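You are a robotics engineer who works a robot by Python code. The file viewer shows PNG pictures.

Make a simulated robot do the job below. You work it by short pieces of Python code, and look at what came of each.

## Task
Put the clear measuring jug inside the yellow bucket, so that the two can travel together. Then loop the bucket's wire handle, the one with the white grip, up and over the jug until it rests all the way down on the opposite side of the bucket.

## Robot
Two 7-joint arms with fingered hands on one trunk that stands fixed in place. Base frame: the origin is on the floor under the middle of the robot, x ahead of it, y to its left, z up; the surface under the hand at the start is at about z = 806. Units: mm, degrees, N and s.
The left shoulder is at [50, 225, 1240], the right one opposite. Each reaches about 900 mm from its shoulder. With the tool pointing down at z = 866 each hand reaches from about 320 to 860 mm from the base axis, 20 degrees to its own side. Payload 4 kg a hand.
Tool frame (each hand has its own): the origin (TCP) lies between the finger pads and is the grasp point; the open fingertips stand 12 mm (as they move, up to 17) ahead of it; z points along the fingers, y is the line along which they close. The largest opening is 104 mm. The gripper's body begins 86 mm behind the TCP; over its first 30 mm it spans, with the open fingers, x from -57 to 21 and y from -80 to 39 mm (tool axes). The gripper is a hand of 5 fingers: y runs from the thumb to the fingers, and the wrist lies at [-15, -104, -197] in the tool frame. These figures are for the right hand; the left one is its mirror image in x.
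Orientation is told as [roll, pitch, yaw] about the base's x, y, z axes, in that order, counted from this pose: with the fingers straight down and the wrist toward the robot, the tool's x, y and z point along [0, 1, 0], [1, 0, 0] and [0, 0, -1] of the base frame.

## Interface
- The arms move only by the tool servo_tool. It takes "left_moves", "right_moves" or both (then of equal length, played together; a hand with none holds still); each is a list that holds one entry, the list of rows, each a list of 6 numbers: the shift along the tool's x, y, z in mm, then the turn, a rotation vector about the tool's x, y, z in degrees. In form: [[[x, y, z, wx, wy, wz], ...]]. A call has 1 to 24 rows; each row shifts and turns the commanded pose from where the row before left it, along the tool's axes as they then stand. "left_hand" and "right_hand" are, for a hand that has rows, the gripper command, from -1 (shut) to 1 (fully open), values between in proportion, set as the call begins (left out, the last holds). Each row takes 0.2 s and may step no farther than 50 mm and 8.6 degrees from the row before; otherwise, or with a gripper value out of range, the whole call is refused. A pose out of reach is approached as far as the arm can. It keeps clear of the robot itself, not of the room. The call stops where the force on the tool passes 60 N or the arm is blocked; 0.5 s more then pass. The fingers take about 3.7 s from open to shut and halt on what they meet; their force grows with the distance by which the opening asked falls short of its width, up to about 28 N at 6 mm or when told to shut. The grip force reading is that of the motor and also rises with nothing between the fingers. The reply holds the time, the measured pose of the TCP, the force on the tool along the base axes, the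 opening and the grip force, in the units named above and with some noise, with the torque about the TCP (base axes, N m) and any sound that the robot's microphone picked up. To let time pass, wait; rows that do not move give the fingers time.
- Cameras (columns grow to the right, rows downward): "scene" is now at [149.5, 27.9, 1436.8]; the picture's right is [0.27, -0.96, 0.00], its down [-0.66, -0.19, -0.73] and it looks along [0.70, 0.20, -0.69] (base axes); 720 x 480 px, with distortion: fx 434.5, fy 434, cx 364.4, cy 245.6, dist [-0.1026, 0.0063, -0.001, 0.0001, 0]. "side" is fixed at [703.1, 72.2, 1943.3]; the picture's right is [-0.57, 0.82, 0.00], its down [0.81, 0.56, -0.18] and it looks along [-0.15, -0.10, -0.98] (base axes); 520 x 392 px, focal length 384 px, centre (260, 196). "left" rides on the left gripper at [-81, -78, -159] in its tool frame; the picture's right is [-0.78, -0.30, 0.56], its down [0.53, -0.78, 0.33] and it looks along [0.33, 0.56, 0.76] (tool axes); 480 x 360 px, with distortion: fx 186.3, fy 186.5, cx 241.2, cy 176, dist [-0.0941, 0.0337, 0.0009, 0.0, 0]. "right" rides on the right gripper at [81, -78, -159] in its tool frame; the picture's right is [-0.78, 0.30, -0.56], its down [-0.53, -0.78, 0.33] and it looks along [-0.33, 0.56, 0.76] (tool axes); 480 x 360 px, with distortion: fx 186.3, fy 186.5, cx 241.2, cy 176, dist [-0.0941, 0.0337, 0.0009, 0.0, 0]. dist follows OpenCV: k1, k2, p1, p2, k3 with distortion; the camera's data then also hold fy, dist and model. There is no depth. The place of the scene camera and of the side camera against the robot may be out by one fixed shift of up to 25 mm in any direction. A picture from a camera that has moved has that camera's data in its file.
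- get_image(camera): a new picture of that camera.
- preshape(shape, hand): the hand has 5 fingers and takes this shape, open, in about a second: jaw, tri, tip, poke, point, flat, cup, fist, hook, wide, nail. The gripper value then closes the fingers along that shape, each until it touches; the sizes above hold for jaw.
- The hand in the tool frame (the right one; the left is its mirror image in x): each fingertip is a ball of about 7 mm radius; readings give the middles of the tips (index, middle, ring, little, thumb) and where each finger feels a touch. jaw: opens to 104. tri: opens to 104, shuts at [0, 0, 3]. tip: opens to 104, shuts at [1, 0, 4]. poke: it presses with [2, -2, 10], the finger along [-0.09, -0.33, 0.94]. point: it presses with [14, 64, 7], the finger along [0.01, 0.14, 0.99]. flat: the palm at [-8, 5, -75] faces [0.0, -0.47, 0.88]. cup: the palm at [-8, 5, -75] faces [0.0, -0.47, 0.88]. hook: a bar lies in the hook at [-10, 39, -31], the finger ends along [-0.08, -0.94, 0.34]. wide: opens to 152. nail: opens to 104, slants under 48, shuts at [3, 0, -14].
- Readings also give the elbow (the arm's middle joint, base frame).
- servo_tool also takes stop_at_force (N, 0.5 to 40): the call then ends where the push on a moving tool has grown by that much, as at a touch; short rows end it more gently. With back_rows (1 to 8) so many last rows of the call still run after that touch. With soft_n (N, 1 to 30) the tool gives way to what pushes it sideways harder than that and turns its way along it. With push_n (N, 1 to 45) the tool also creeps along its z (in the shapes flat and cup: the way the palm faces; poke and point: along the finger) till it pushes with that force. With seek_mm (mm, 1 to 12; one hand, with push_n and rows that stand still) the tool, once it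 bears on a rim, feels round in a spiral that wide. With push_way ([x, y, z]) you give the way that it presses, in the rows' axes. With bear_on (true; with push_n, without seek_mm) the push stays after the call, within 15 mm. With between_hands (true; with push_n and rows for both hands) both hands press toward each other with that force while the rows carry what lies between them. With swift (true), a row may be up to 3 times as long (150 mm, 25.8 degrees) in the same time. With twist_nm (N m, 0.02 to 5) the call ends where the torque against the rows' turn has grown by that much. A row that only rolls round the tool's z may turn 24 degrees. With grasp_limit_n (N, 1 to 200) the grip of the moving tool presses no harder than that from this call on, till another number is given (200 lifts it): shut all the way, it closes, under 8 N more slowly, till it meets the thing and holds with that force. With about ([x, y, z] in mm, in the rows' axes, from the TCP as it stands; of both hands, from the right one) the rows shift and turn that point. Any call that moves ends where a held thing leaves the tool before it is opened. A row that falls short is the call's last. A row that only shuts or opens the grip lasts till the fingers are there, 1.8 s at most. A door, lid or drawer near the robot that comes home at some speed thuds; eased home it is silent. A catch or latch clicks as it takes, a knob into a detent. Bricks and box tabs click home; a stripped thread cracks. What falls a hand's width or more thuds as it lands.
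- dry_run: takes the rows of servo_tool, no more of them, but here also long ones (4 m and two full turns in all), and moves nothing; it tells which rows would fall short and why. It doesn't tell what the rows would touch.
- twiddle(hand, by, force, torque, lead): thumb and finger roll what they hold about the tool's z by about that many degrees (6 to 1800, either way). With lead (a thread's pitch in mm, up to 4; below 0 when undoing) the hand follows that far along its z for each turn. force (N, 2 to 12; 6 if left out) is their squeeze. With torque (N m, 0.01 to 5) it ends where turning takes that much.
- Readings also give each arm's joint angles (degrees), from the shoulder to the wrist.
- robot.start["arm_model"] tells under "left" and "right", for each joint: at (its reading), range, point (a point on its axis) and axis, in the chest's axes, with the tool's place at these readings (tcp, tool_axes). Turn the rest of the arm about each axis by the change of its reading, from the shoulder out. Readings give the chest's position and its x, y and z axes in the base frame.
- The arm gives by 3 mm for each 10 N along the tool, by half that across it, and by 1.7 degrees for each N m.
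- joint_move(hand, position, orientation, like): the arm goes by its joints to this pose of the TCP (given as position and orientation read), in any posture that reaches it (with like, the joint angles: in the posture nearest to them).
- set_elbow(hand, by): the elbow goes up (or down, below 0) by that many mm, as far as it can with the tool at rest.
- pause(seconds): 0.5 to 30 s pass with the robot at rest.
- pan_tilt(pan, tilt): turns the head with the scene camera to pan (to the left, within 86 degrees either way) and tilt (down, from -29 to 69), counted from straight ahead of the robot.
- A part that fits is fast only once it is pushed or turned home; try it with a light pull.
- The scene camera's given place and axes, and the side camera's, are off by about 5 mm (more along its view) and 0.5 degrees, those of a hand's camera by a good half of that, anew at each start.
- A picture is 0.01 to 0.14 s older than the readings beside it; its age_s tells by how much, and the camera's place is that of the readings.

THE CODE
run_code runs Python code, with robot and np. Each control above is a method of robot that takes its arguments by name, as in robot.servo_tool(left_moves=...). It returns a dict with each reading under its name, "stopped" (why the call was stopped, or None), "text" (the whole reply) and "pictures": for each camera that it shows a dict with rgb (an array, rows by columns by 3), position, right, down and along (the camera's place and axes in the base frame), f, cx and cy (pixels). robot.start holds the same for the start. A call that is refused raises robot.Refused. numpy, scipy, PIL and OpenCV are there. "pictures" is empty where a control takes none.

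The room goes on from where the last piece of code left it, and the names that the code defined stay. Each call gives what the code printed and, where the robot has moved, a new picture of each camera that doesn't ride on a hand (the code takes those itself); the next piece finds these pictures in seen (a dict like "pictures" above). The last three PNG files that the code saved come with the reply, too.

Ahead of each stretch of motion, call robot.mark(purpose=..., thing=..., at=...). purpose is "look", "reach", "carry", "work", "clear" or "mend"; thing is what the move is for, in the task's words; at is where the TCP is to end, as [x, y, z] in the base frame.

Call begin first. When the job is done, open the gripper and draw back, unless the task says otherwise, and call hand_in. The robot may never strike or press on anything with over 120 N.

Request:
begin()

```text
The code runs in /workdir/runs/start0.
clock: 0.0
left_position: [447.7, 298.4, 1308.3]
left_orientation: [0.0, 0.0, 5.1]
left_ft_force: [0.0, 0.0, 0.1]
left_torque: [0.0, -0.01, 0.03]
left_finger_gap: 103.9
left_grip_force: 0.1
left_shape: jaw
left_fingertips: [[-5.7, 57.6, 3.4], [10.9, 58.5, 4.0], [27.9, 60.5, -0.5], [42.8, 57.1, -18.5], [0.2, -58.7, 2.3]]
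left_joint angles: [-7.3, 123.6, 39.0, 114.3, 105.6, -73.8, 48.9]
left_elbow: [90.1, 510.6, 1439.4]
right_position: [560.3, -160.8, 1376.2]
right_orientation: [0.0, 0.0, 5.0]
right_ft_force: [-0.1, 0.3, -0.3]
right_torque: [-0.01, 0.0, 0.0]
right_finger_gap: 103.8
right_grip_force: 0.0
right_shape: jaw
right_fingertips: [[5.5, 58.0, 2.7], [-10.8, 58.8, 3.8], [-27.8, 59.0, -0.1], [-43.1, 57.0, -19.5], [0.3, -58.6, 1.6]]
right_joint angles: [139.7, 35.6, -105.8, 85.2, 103.2, -80.5, 43.1]
right_elbow: [245.1, -413.8, 1461.6]
chest position: [0.0, -0.1, 1240.8]
chest axes: [[1.0, 0.0, 0.0], [0.0, 1.0, 0.0], [0.0, 0.0, 1.0]]
head pan, tilt: [15.7, 43.4]
at 0 s; pictures: scene, side
```

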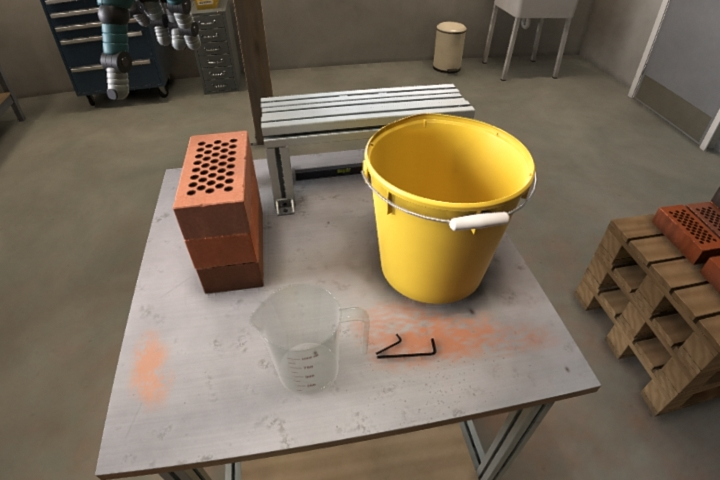

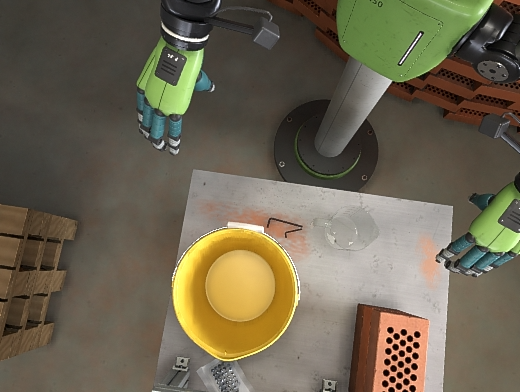

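```python
from PIL import Image
import cv2, json
S=robot.start
print(S.keys())
for k,v in S['pictures'].items():
    print(k,{a:b for a,b in v.items() if a!='rgb'})
print(S['arm_model'])
def save(rgb,name,box=None,s=1):
    im=Image.fromarray(np.asarray(rgb).astype(np.uint8))
    if box: im=im.crop(box)
    if s!=1: im=im.resize((int(im.width*s),int(im.height*s)),Image.LANCZOS)
    im.save(name)
P0=S['pictures']
save(P0['scene']['rgb'],'a.png',(230,260,450,410),5)
save(P0['scene']['rgb'],'b.png',(340,95,560,315),5)
save(P0['side']['rgb'],'c.png',(150,180,400,392),4)
```

```text
dict_keys(['stopped', 'text', 'clock', 'left_position', 'left_orientation', 'left_ft_force', 'left_torque', 'left_finger_gap', 'left_grip_force', 'left_shape', 'left_fingertips', 'left_joint angles', 'left_elbow', 'right_position', 'right_orientation', 'right_ft_force', 'right_torque', 'right_finger_gap', 'right_grip_force', 'right_shape', 'right_fingertips', 'right_joint angles', 'right_elbow', 'chest position', 'chest axes', 'head pan, tilt', 'pictures', 'arm_model'])
scene {'position': array([ 149.5,   27.9, 1436.8]), 'right': array([ 0.2702, -0.9628,  0.    ]), 'down': array([-0.6614, -0.1856, -0.7267]), 'along': array([ 0.6997,  0.1963, -0.687 ]), 'f': 434.5, 'cx': 364.4, 'cy': 245.6, 'fy': 434.0, 'dist': array([-1.026e-01,  6.300e-03, -1.000e-03,  1.000e-04,  0.000e+00]), 'model': 'radial', 'age_s': 0.107}
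right {'position': array([ 475.6,  -87.3, 1537.2]), 'right': array([ 0.3633, -0.7469,  0.5568]), 'down': array([-0.7265, -0.6013, -0.3325]), 'along': array([ 0.5832, -0.2838, -0.7611]), 'f': 186.3, 'cx': 241.2, 'cy': 176.0, 'fy': 186.5, 'dist': array([-0.0941,  0.0337,  0.0009,  0.    ,  0.    ]), 'model': 'radial', 'age_s': 0.098}
left {'position': array([ 375.2,  211.9, 1469.1]), 'right': array([-0.2234, -0.8005, -0.5562]), 'down': array([-0.8216,  0.4617, -0.3345]), 'along': array([ 0.5246,  0.3822, -0.7607]), 'f': 186.3, 'cx': 241.2, 'cy': 176.0, 'fy': 186.5, 'dist': array([-0.0941,  0.0337,  0.0009,  0.    ,  0.    ]), 'model': 'radial', 'age_s': 0.124}
side {'position': array([ 703.1,   72.2, 1943.3]), 'right': array([-0.5703,  0.8215,  0.    ]), 'down': array([ 0.8081,  0.561 , -0.1797]), 'along': array([-0.1476, -0.1025, -0.9837]), 'f': 384.0, 'cx': 260.0, 'cy': 196.0, 'age_s': 0.114}
{'left': {'at': [-7.32, 123.57, 38.96, 114.32, 105.65, -73.76, 48.86], 'range': [[-66.0, 170.0], [-23.0, 147.0], [-147.0, 147.0], [2.0, 144.0], [-164.0, 164.0], [-115.0, 115.0], [-172.0, 172.0]], 'point': [[50.0, 155.0, 0.0], [50.0, 225.0, 0.0], [57.4, 312.5, 57.6], [91.4, 509.7, 200.4], [177.2, 452.3, 230.5], [342.0, 304.2, 265.8], [375.0, 307.2, 221.9]], 'axis': [[0.0, -1.0, 0.0], [0.9919, 0.0, -0.1274], [-0.0704, -0.8332, -0.5484], [0.5411, 0.43, -0.7227], [-0.7347, 0.6599, -0.1574], [-0.54, -0.7093, -0.4531], [-0.5997, -0.0534, 0.7984]], 'slides': [False, False, False, False, False, False, False], 'tcp': [447.5, 298.5, 68.6], 'tool_axes': [[-0.0894, 0.996, -0.0005], [0.996, 0.0894, 0.0003], [0.0004, -0.0005, -1.0]]}, 'right': {'at': [139.67, 35.64, -105.82, 85.17, 103.17, -80.5, 43.11], 'range': [[-66.0, 170.0], [-23.0, 147.0], [-147.0, 147.0], [2.0, 144.0], [-164.0, 164.0], [-115.0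, 115.0], [-172.0, 172.0]], 'point': [[50.0, -155.0, 0.0], [50.0, -225.0, 0.0], [105.2, -286.2, 65.1], [245.5, -413.3, 221.9], [319.7, -349.2, 265.7], [457.3, -185.3, 333.5], [490.3, -182.4, 289.6]], 'axis': [[0.0, -1.0, 0.0], [0.7624, 0.0, -0.6471], [0.5259, -0.5827, 0.6196], [-0.6307, 0.2216, 0.7438], [0.6129, 0.7301, 0.3022], [0.6072, -0.6799, 0.4111], [0.5998, 0.053, -0.7984]], 'slides': [False, False, False, False, False, False, False], 'tcp': [560.1, -161.1, 136.3], 'tool_axes': [[-0.0872, 0.9962, 0.0007], [0.9962, 0.0872, 0.0004], [0.0004, 0.0007, -1.0]]}}
at 0 s; pictures: a.png, b.png, c.png
```

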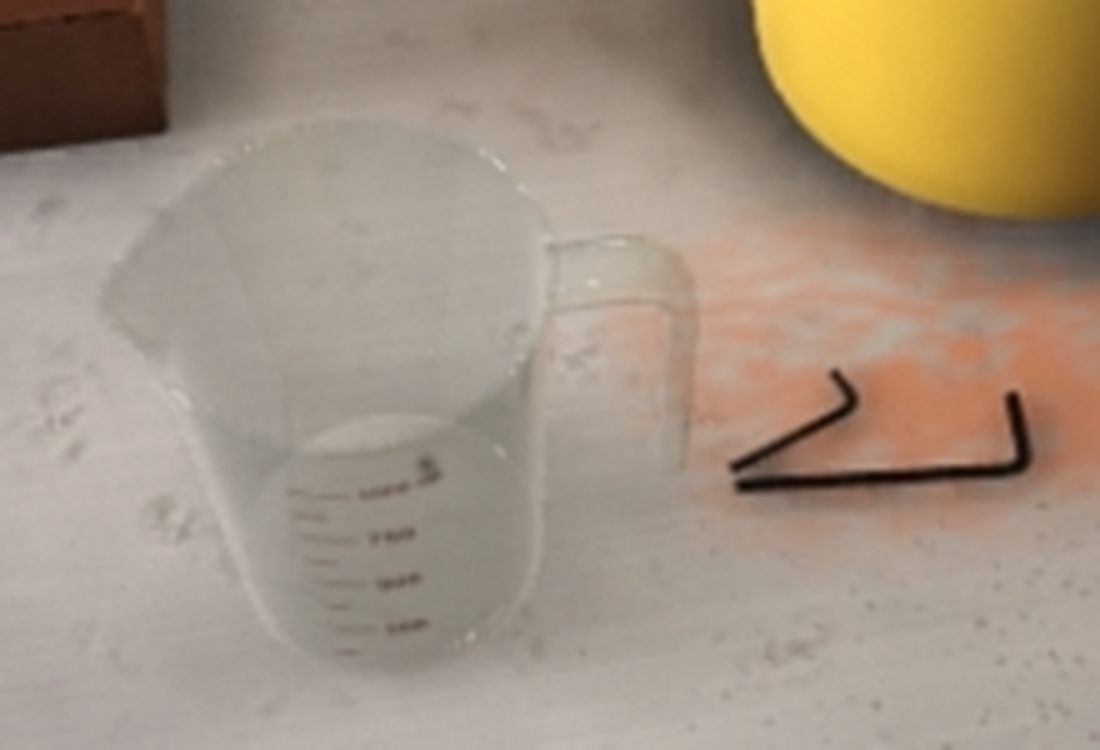

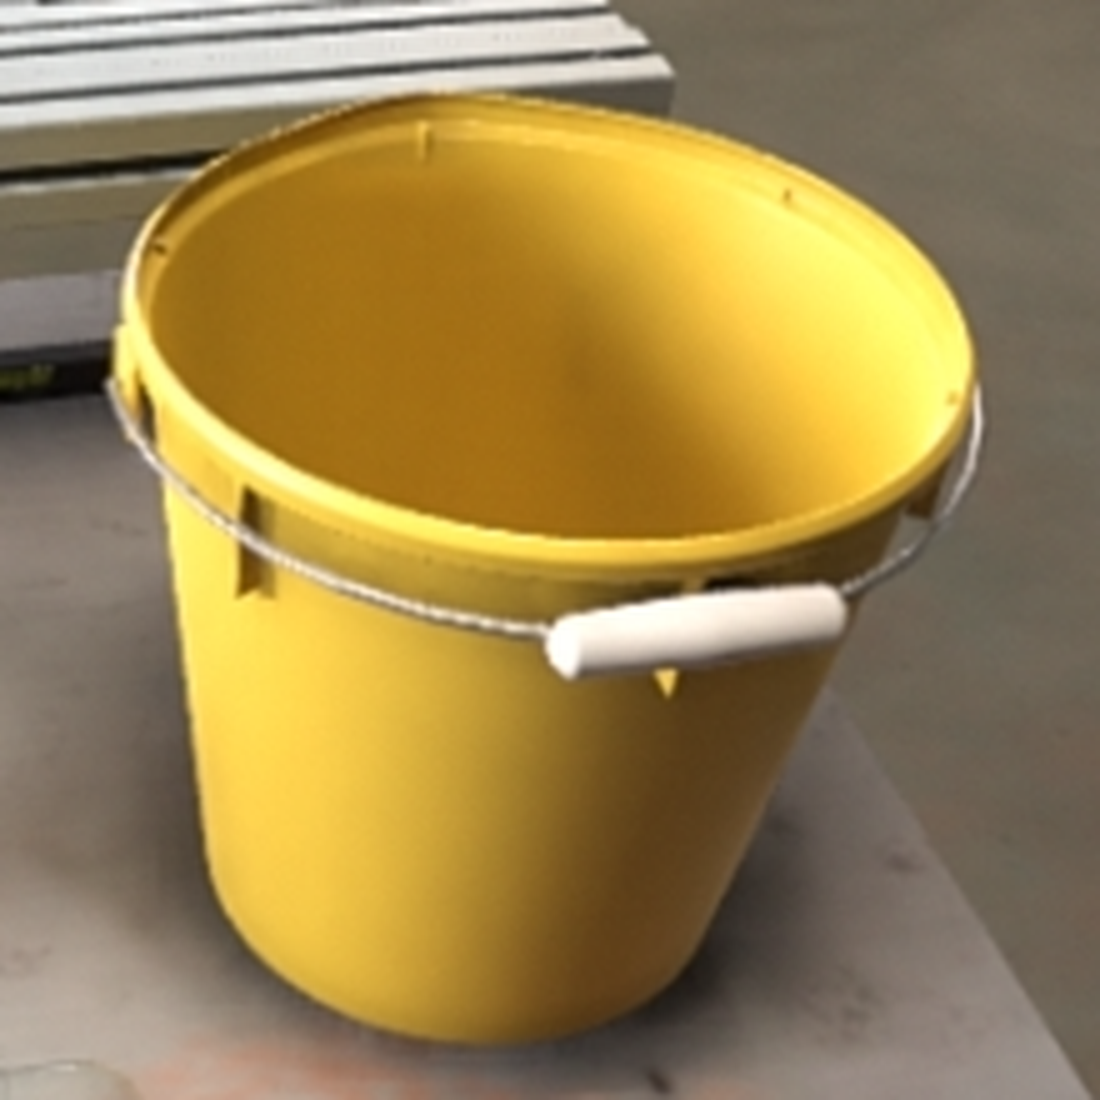

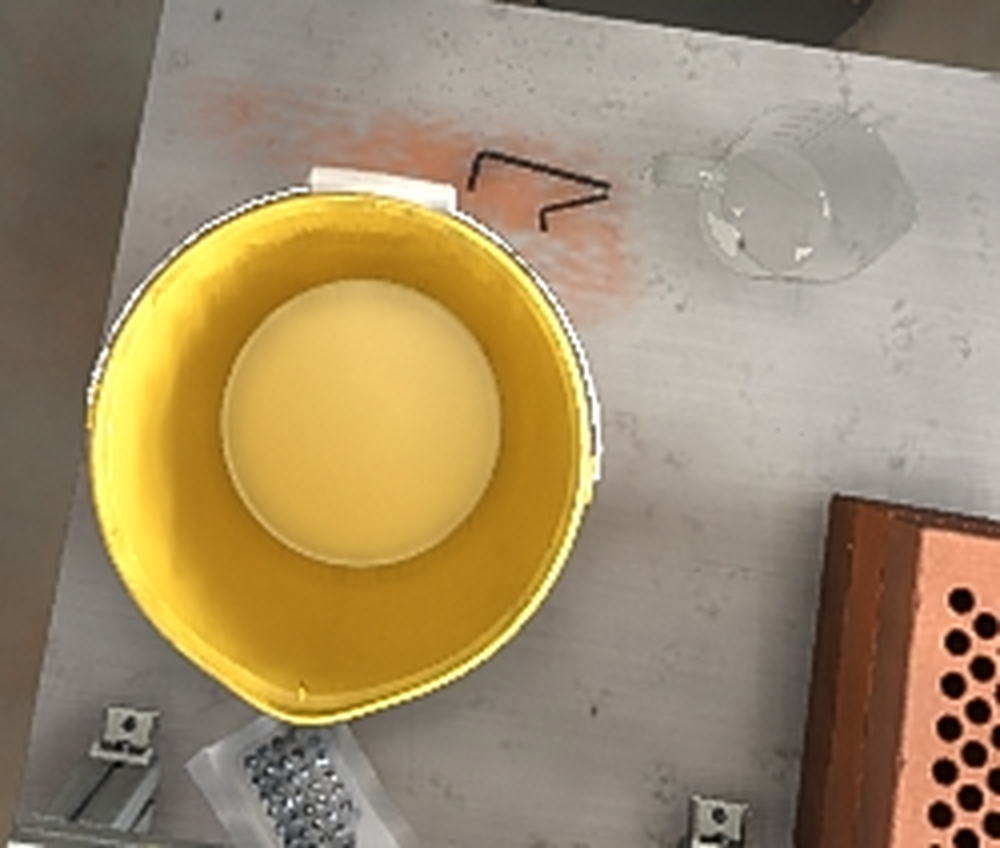

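```python
save(P0['left']['rgb'],'a.png',None,2.5)
save(P0['right']['rgb'],'b.png',None,2.5)
save(P0['side']['rgb'],'c.png',None,2.5)
```

```text
at 0 s; pictures: a.png, b.png, c.png
```

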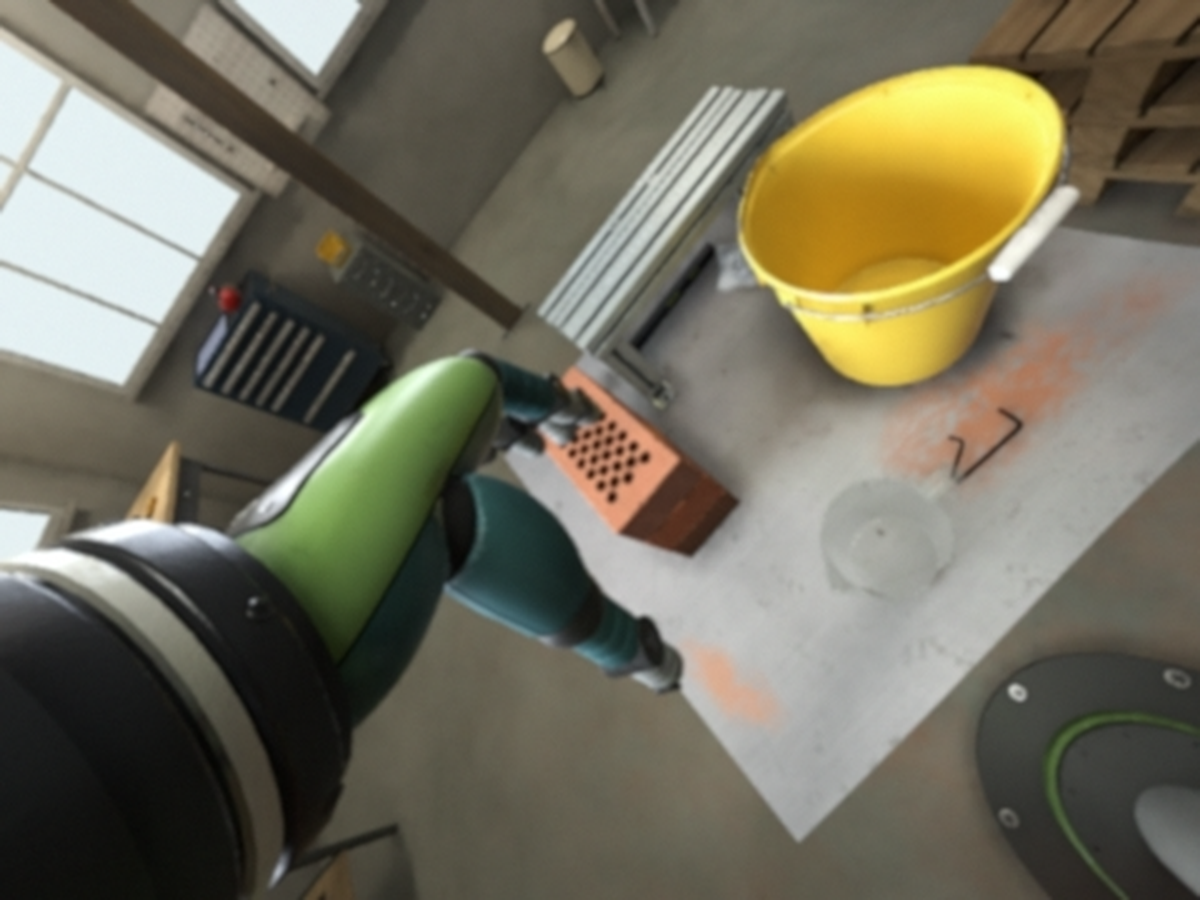

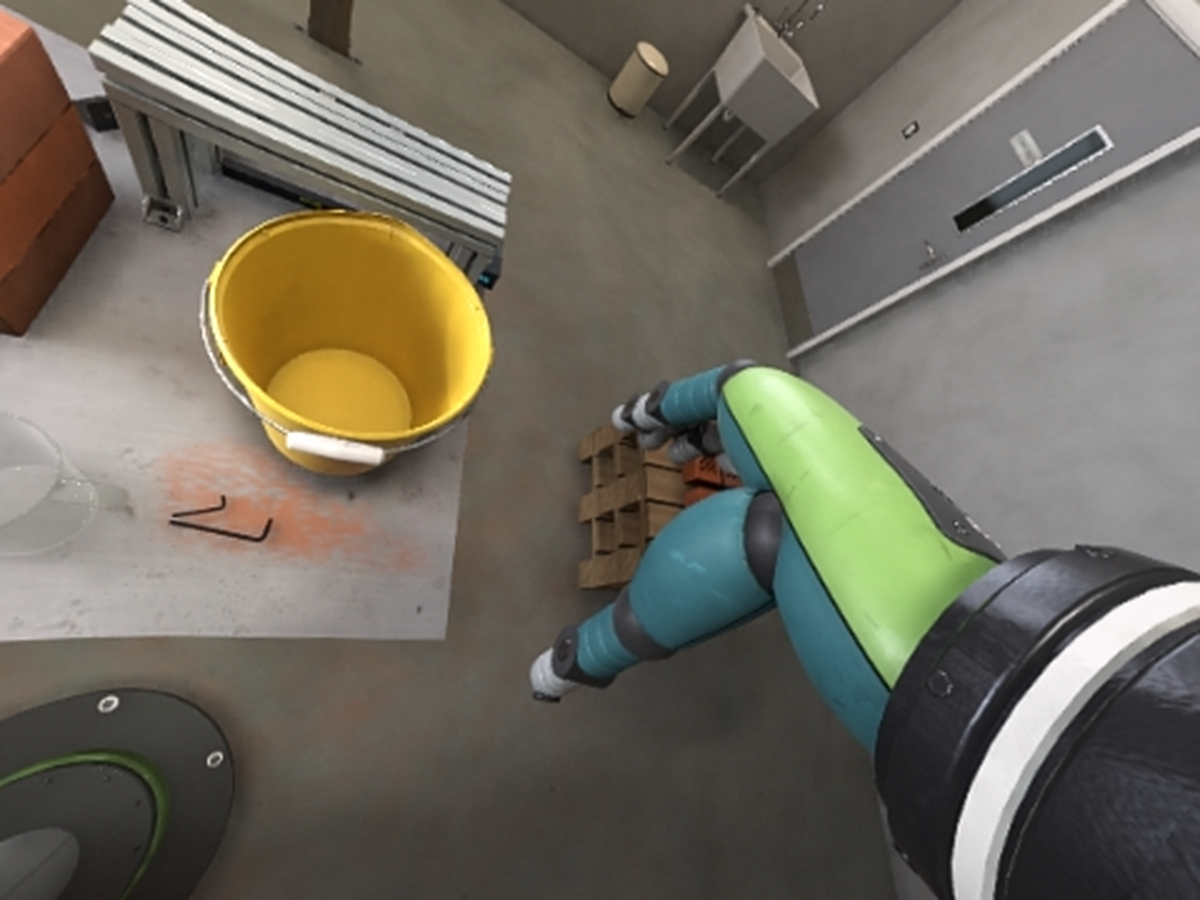

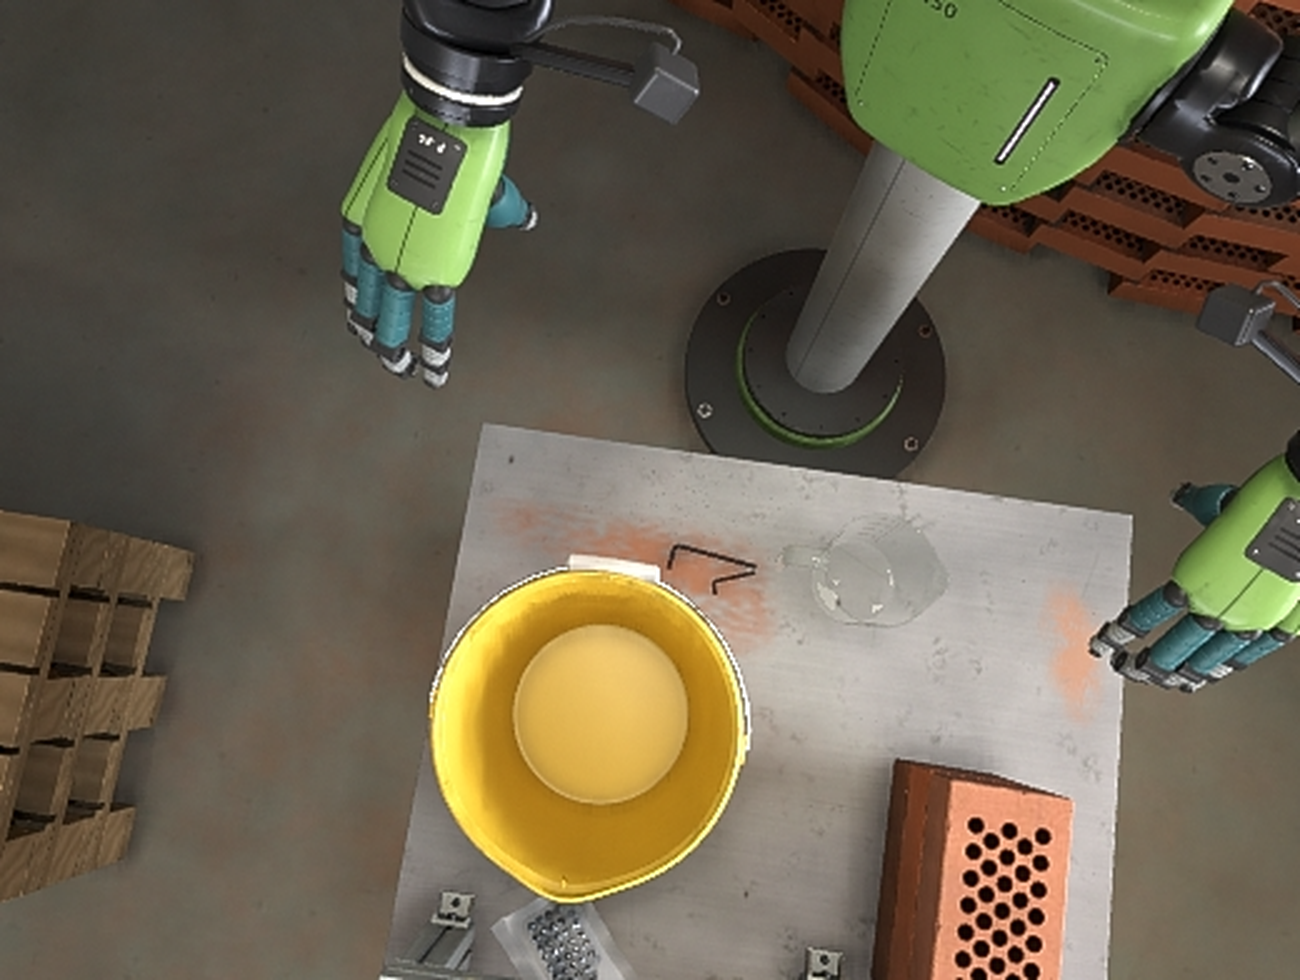

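```python
from scipy.spatial.transform import Rotation as Rot
from scipy.optimize import least_squares
from PIL import ImageDraw
def camK(c):
    K=np.array([[c['f'],0,c['cx']],[0,c.get('fy',c['f']),c['cy']],[0,0,1.]])
    d=np.array(c.get('dist',np.zeros(5)),float)
    R=np.array([c['right'],c['down'],c['along']],float)
    return K,d,R,np.array(c['position'],float)
def ray(c,uv):
    K,d,R,p=camK(c)
    x=cv2.undistortPointsIter(np.array([[uv]],float),K,d,None,None,(3,100,1e-9))[0,0]
    v=R.T@np.array([x[0],x[1],1.]); return p,v/np.linalg.norm(v)
def proj(c,X):
    K,d,R,p=camK(c)
    X=np.atleast_2d(np.array(X,float))
    Y=(X-p)@R.T
    uv=cv2.projectPoints(Y,np.zeros(3),np.zeros(3),K,d)[0][:,0]
    return uv
def onz(c,uv,z):
    p,v=ray(c,uv); return p+v*(z-p[2])/v[2]
def tri(obs):
    A=np.zeros((3,3));b=np.zeros(3)
    for c,uv in obs:
        p,v=ray(c,uv);M=np.eye(3)-np.outer(v,v);A+=M;b+=M@p
    X=np.linalg.solve(A,b)
    return X,[np.round(proj(c,X)[0]-uv,1) for c,uv in obs]
def grid(rgb,name,box,s,step=10,pts=None,lines=None,gain=None):
    im=Image.fromarray(np.asarray(rgb).astype(np.uint8)).crop(box)
    if gain:
        a=np.asarray(im).astype(float); m=a.mean(); im=Image.fromarray(np.clip((a-m)*gain+128,0,255).astype(np.uint8))
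    im=im.resize((int(im.width*s),int(im.height*s)),Image.BICUBIC)
    d=ImageDraw.Draw(im)
    f=lambda u,v:((u+0.5-box[0])*s,(v+0.5-box[1])*s)
    if step:
        for u in range((box[0]//step+1)*step,box[2],step):
            x,_=f(u,0); d.line([(x,0),(x,8)],fill=(0,0,255)); d.text((x+2,8),str(u),fill=(0,0,255))
            for v in range((box[1]//step+1)*step,box[3],step):
                x,y=f(u,v); d.ellipse([x-1,y-1,x+1,y+1],fill=(0,0,255))
        for v in range((box[1]//step+1)*step,box[3],step):
            _,y=f(0,v); d.line([(0,y),(8,y)],fill=(0,0,255)); d.text((10,y-5),str(v),fill=(0,0,255))
    if pts is not None:
        for u,v in pts:
            x,y=f(u,v); d.ellipse([x-1.5,y-1.5,x+1.5,y+1.5],fill=(255,0,0))
    if name: im.save(name)
    return im
np.set_printoptions(precision=1,suppress=True)
sc,sd,cl,cr=P0['scene'],P0['side'],P0['left'],P0['right']
print(tri([(sc,(599,387)),(sd,(193.3,169.3)),(cr,(177.5,255.3))]))
print(tri([(sc,(96,475)),(sd,(452.7,205.7)),(cl,(319.5,336.3))]))
print(tri([(sc,(434.3,353)),(sd,(270,218)),(cl,(408,169)),(cr,(104.5,215.5))]))
for c,uv in [(sc,(434.3,353)),(sd,(270,218)),(cl,(408,169)),(cr,(104.5,215.5))]: print(onz(c,uv,808))
grid(sc['rgb'],'a.png',(360,310,460,380),10)
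grid(cl['rgb'],'b.png',(310,140,430,260),8,gain=2)
grid(cr['rgb'],'c.png',(0,150,130,240),8,gain=2)
```

```text
(array([ 576.5, -266. ,  794. ]), [array([7.1, 3.4]), array([ 0., -1.]), array([-1.9, -3.5])])
(array([224.7, 437.2, 819.2]), [array([-0.2,  2.3]), array([ 0.4, -2.9]), array([-3.1, -4.2])])
(array([562.5,  12.3, 807.4]), [array([5.9, 4.4]), array([ 0.4, -2.9]), array([-4.1, -1.1]), array([-1.4, -2.6])])
[568.1  23.2 808. ]
[570.4  16.3 808. ]
[554.4   6.1 808. ]
[558.1   3.7 808. ]
at 0 s; pictures: a.png, b.png, c.png
```

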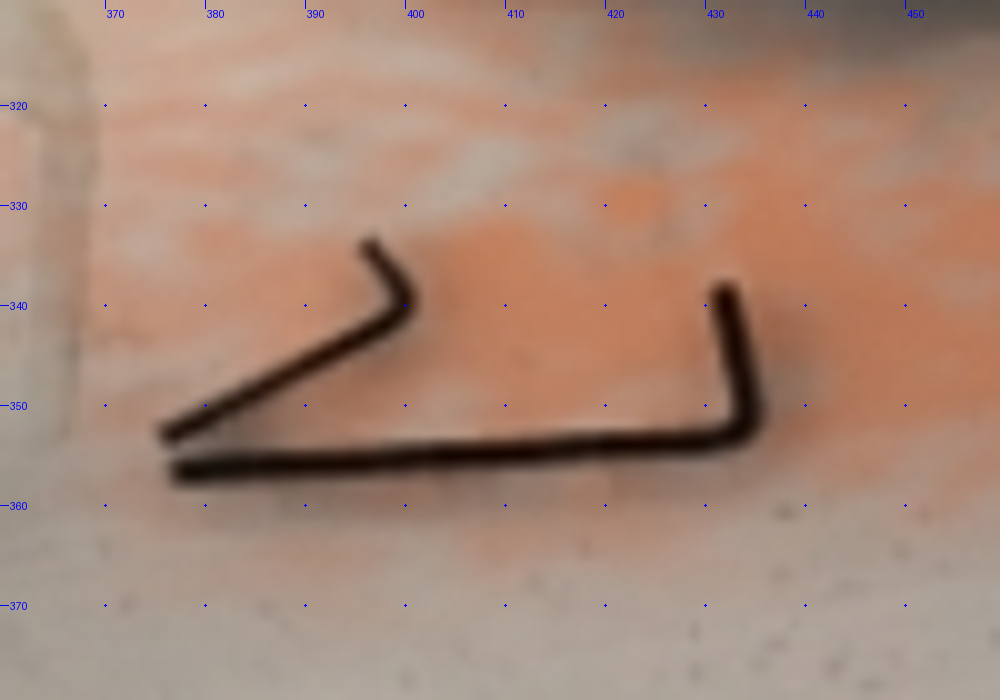

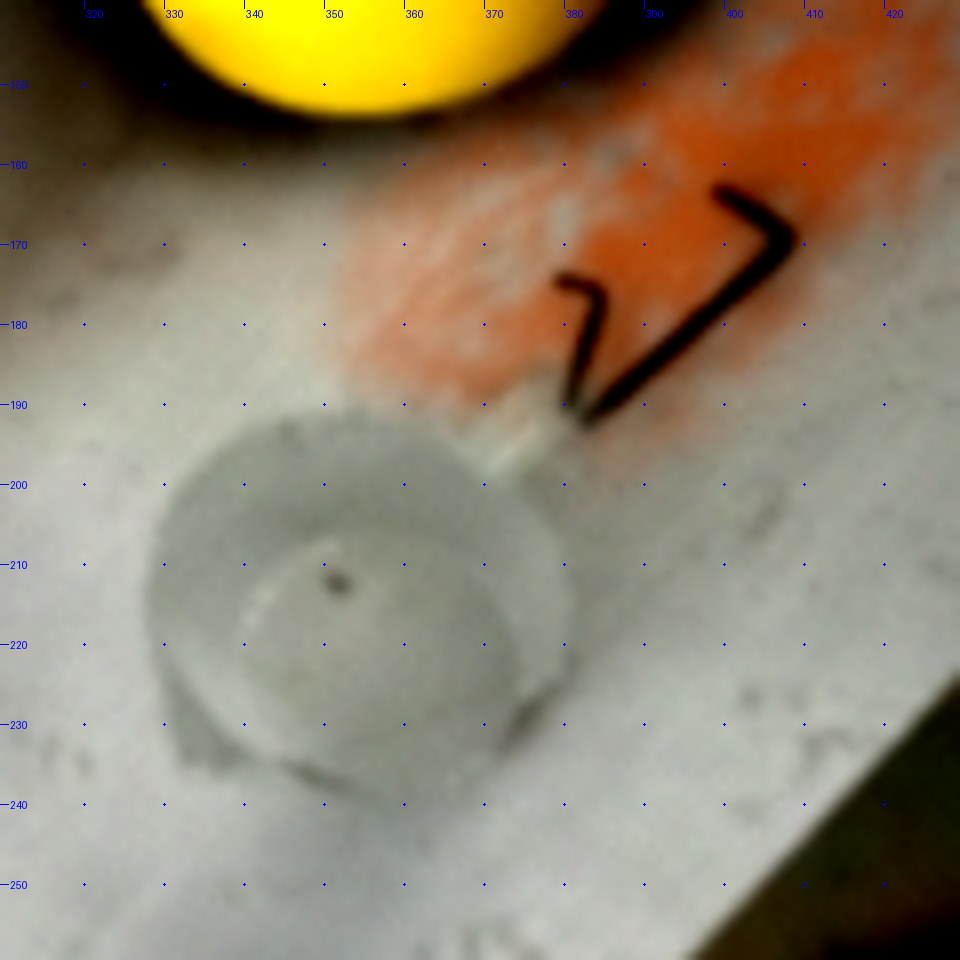

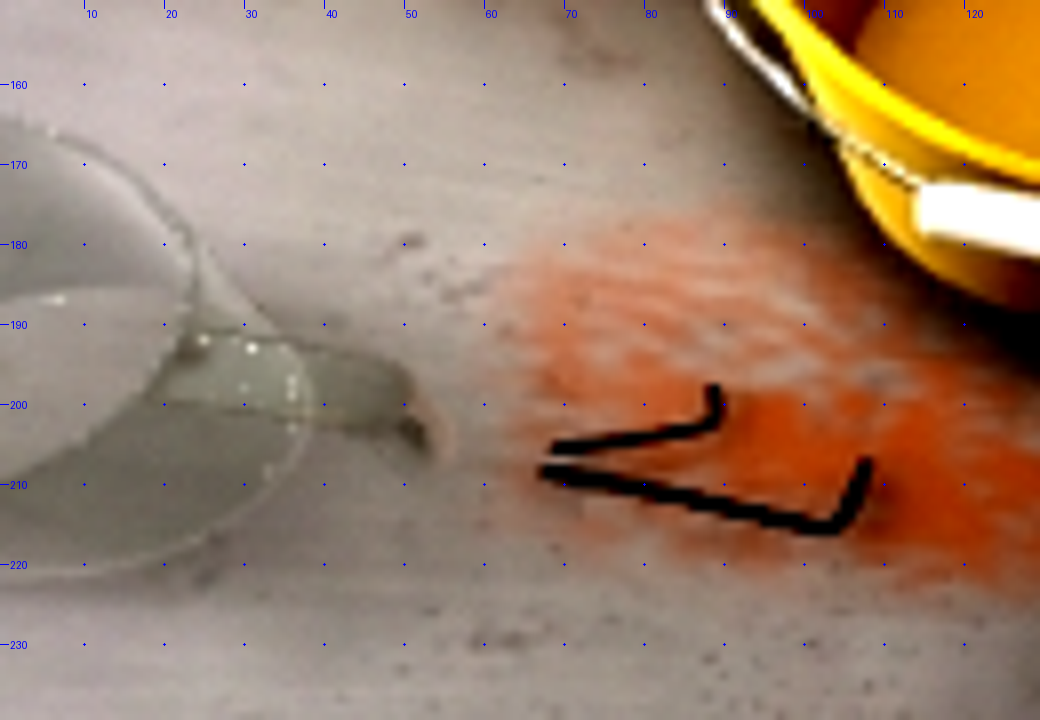

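```python
B0=np.array([[0,1,0],[1,0,0],[0,0,-1.]]).T
def Rof(o): return Rot.from_euler('xyz',o,degrees=True).as_matrix()@B0
def oof(R): return Rot.from_matrix(R@B0.T).as_euler('xyz',degrees=True)
def pose(r,h): return np.array(r[h+'_position'],float),Rof(r[h+'_orientation'])
def tips(r,h):
    p,R=pose(r,h); return p+np.array(r[h+'_fingertips'])@R.T
T=np.vstack([tips(S,'left'),tips(S,'right')])
print(proj(sd,T)); print(proj(sc,T[:5]))
a=grid(sd['rgb'],None,(130,60,230,180),6,pts=proj(sd,T))
b=grid(sd['rgb'],None,(420,170,520,290),6,pts=proj(sd,T))
im=Image.new('RGB',(1200,720));im.paste(a,(0,0));im.paste(b,(600,0));im.save('a.png')
grid(sc['rgb'],'b.png',(90,0,220,110),7,pts=proj(sc,T[:5]))
grid(sd['rgb'],'c.png',(220,195,390,265),8,gain=2)
```

```text
[[440.5 245.5]
 [449.3 251. ]
 [459.6 257.2]
 [474.9 259.7]
 [472.9 187.1]
 [173.7 137. ]
 [164.7 132.7]
 [154.7 126.8]
 [143.4 116.3]
 [209.5  74.7]]
[[190.5  44.1]
 [175.6  44.1]
 [159.9  38.4]
 [139.2  20.3]
 [110.2  95.3]]
at 0 s; pictures: a.png, b.png, c.png
```

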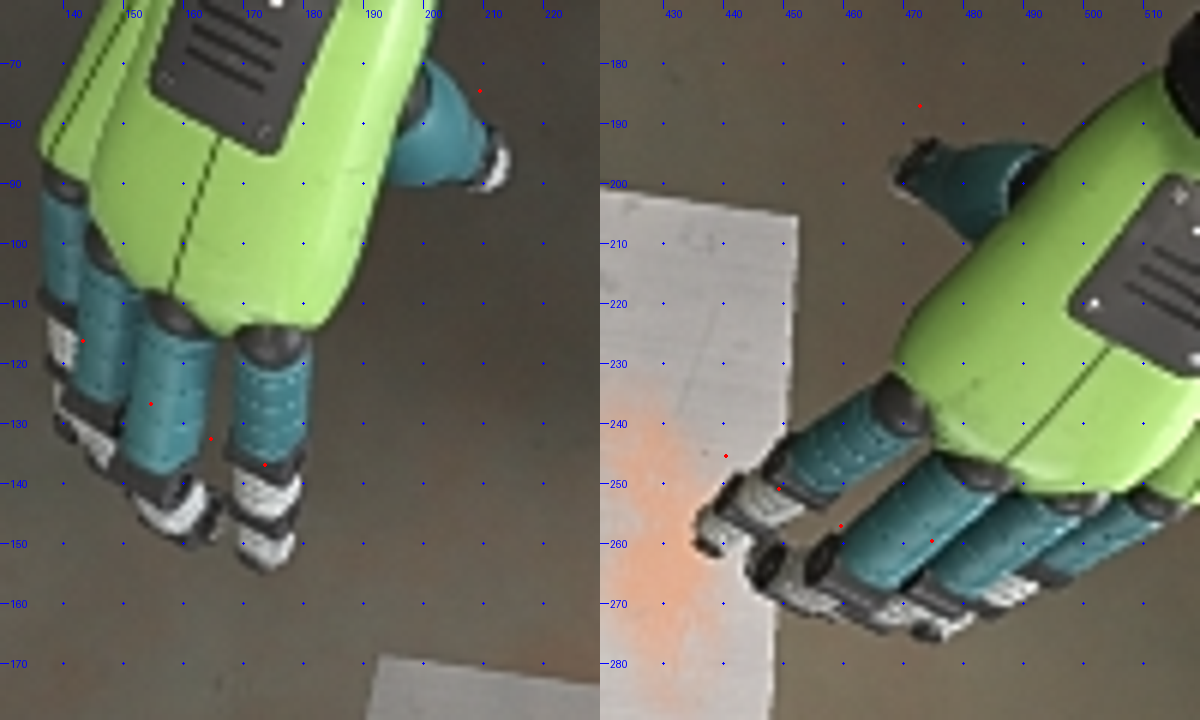

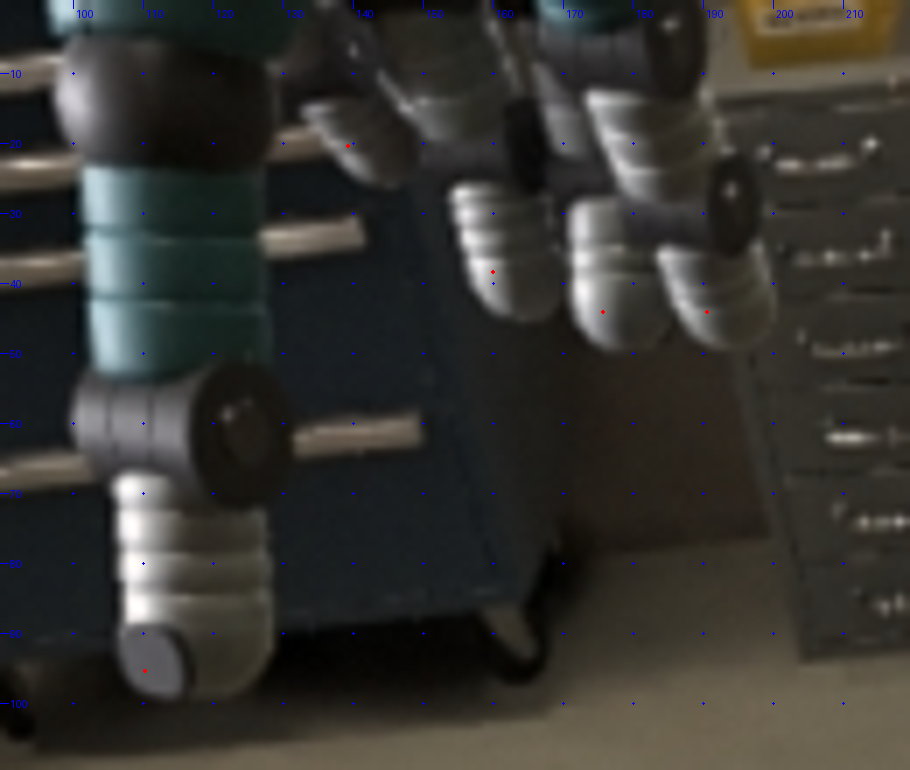

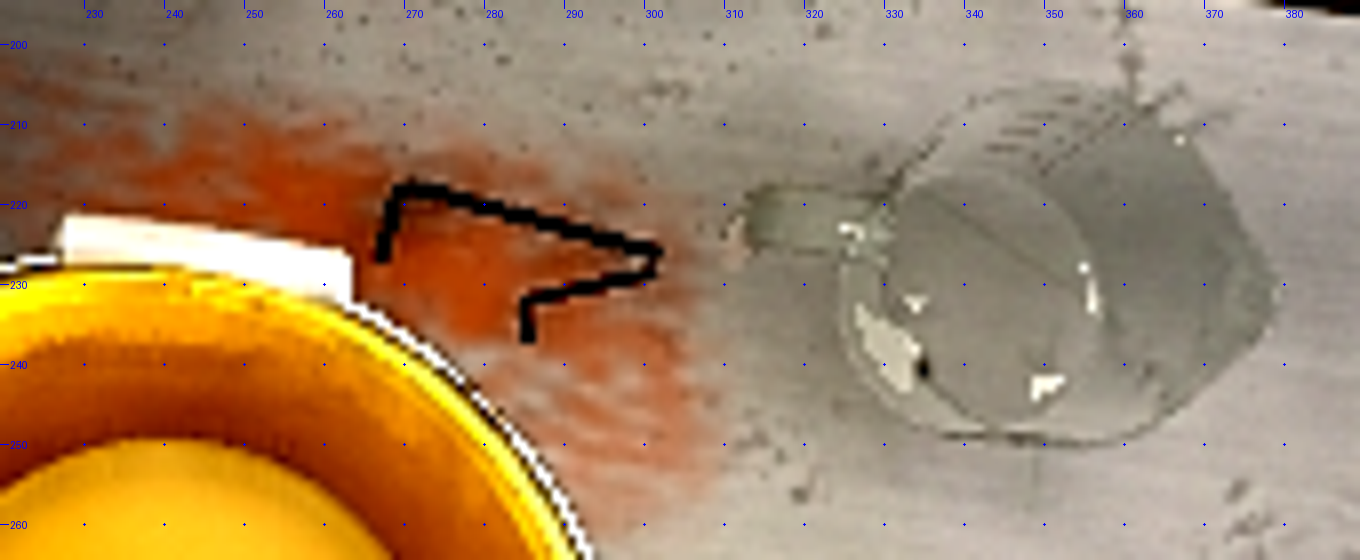

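```python
cams={'sc':sc,'sd':sd,'cl':cl,'cr':cr}
obs=[ # (dict, zprior)
({'sc':(599,387),'sd':(192.7,168.7),'cr':(177.5,255.3)},806),
({'sc':(96,475),'sd':(452.5,205.5),'cl':(319.5,336.3)},806),
({'sc':(433.7,352.5),'sd':(269.6,218.2),'cl':(407.3,169.5),'cr':(104,215.3)},808),
({'sc':(431.9,338),'sd':(267.2,227),'cl':(399,163),'cr':(108,206.8)},808),
({'sc':(376.7,356.7),'sd':(302,226),'cl':(382.3,192.3),'cr':(67,208.3)},808),
({'sc':(396,333.5),'sd':(285.4,237),'cl':(379,174.5),'cr':(88.6,197.5)},808),
({'sc':(400,340),'sd':(285.5,232.3),'cl':(384.3,176),'cr':(88.7,202.5)},808),
({'sc':(263,286),'sd':(358.5,303.5),'cl':(295,200),'cr':(9,134)},806),
({'sc':(261,98.5),'cl':(215,125),'cr':(52,0)},None),
]
obs=obs[:-1]
known=[('sd',T[0],(438,258.5)),('sd',T[4],(471,198.5)),('sd',T[5],(174,149.5)),('sd',T[9],(210,86.7)),
('sc',T[0],(193,42.5)),('sc',T[1],(178,43)),('sc',T[2],(163.3,38.5)),('sc',T[4],(117.5,89.5))]
names=list(cams)
def adj(c,x):
    c=dict(c); Rm=Rot.from_rotvec(np.radians(x[3:6])).as_matrix()
    c['position']=np.array(c['position'])+x[:3]
    for k in('right','down','along'): c[k]=Rm@np.array(c[k])
    return c
def res(x):
    cs={n:adj(cams[n],x[6*i:6*i+6]) for i,n in enumerate(names)}
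    r=[]
    for i,n in enumerate(names):
        sp,sr=(15,.5) if n in('sc','sd') else (3,.3)
        r+=list(x[6*i:6*i+3]/sp)+list(x[6*i+3:6*i+6]/sr)
    dz=x[24]; r.append(dz/3)
    for j,(o,z) in enumerate(obs):
        X=x[25+3*j:28+3*j]
        if z: r.append((X[2]-z-dz)/.7)
        for n,uv in o.items(): r+=list((proj(cs[n],X)[0]-uv)/.6)
    for n,X,uv in known: r+=list((proj(cs[n],X)[0]-uv)/1.2)
    return np.array(r)
x0=np.concatenate([np.zeros(25)]+[tri([(cams[n],uv) for n,uv in o.items()])[0] for o,z in obs])
sol=least_squares(res,x0,loss='soft_l1');x=sol.x
print(np.round(x[:24].reshape(4,6),2),x[24]);print(x[25:].reshape(-1,3));print(res(x)[25:])
CX={n:x[6*i:6*i+6].copy() for i,n in enumerate(names)}
C={n:adj(cams[n],CX[n]) for n in names}
grid(sc['rgb'],'a.png',(240,270,380,400),8,gain=2.5)
grid(sc['rgb'],'b.png',(350,105,550,245),6.5)
grid(cr['rgb'],'c.png',(70,70,210,200),8)
```

```text
[[-22.5 -13.9   8.8  -0.4  -0.1   0.1]
 [-16.5  -8.6   6.5  -0.1  -0.1   0.1]
 [ -0.4  -0.4  -0.4  -0.1   0.1   0.3]
 [ -1.2  -0.3  -0.1   0.1   0.2   0. ]] -1.77023891880649
[[ 563.1 -274.5  803.9]
 [ 208.4  434.5  804.1]
 [ 555.     6.1  806.1]
 [ 582.6   13.9  806.4]
 [ 520.1   98.1  806.4]
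 [ 575.5   76.9  806.3]
 [ 563.9   67.3  806.3]
 [ 614.7  353.5  804.1]]
[-0.4  0.7 -2.3  1.2 -0.4 -0.8  0.5 -0.1 -0.3 -0.4 -0.5 -0.4  0.2  0.1
 -0.1 -0.1 -0.   0.7 -0.1  0.3 -0.6  0.  -0.2  0.3 -0.1  0.7 -0.4  0.3
 -0.6 -0.   0.2  0.2  0.2 -0.1  0.2  0.1  0.2 -0.   0.6  0.8 -0.2  0.1
  0.2  0.3  0.6  0.5 -0.3 -0.2  0.3  0.4  0.1 -0.   0.3 -0.4 -0.  -0.2
  0.1 -0.  -0.3 -0.1 -0.2 -0.5 -1.8  0.1  0.8  0.2 -0.6  0.   0.9 -1.2
  0.5  0.2 -0.4 -0.1 -0.5  0.3 -0.5  0.5  0.2 -0.   0.1 -0.8  0.2  0.6]
at 0 s; pictures: a.png, b.png, c.png
```

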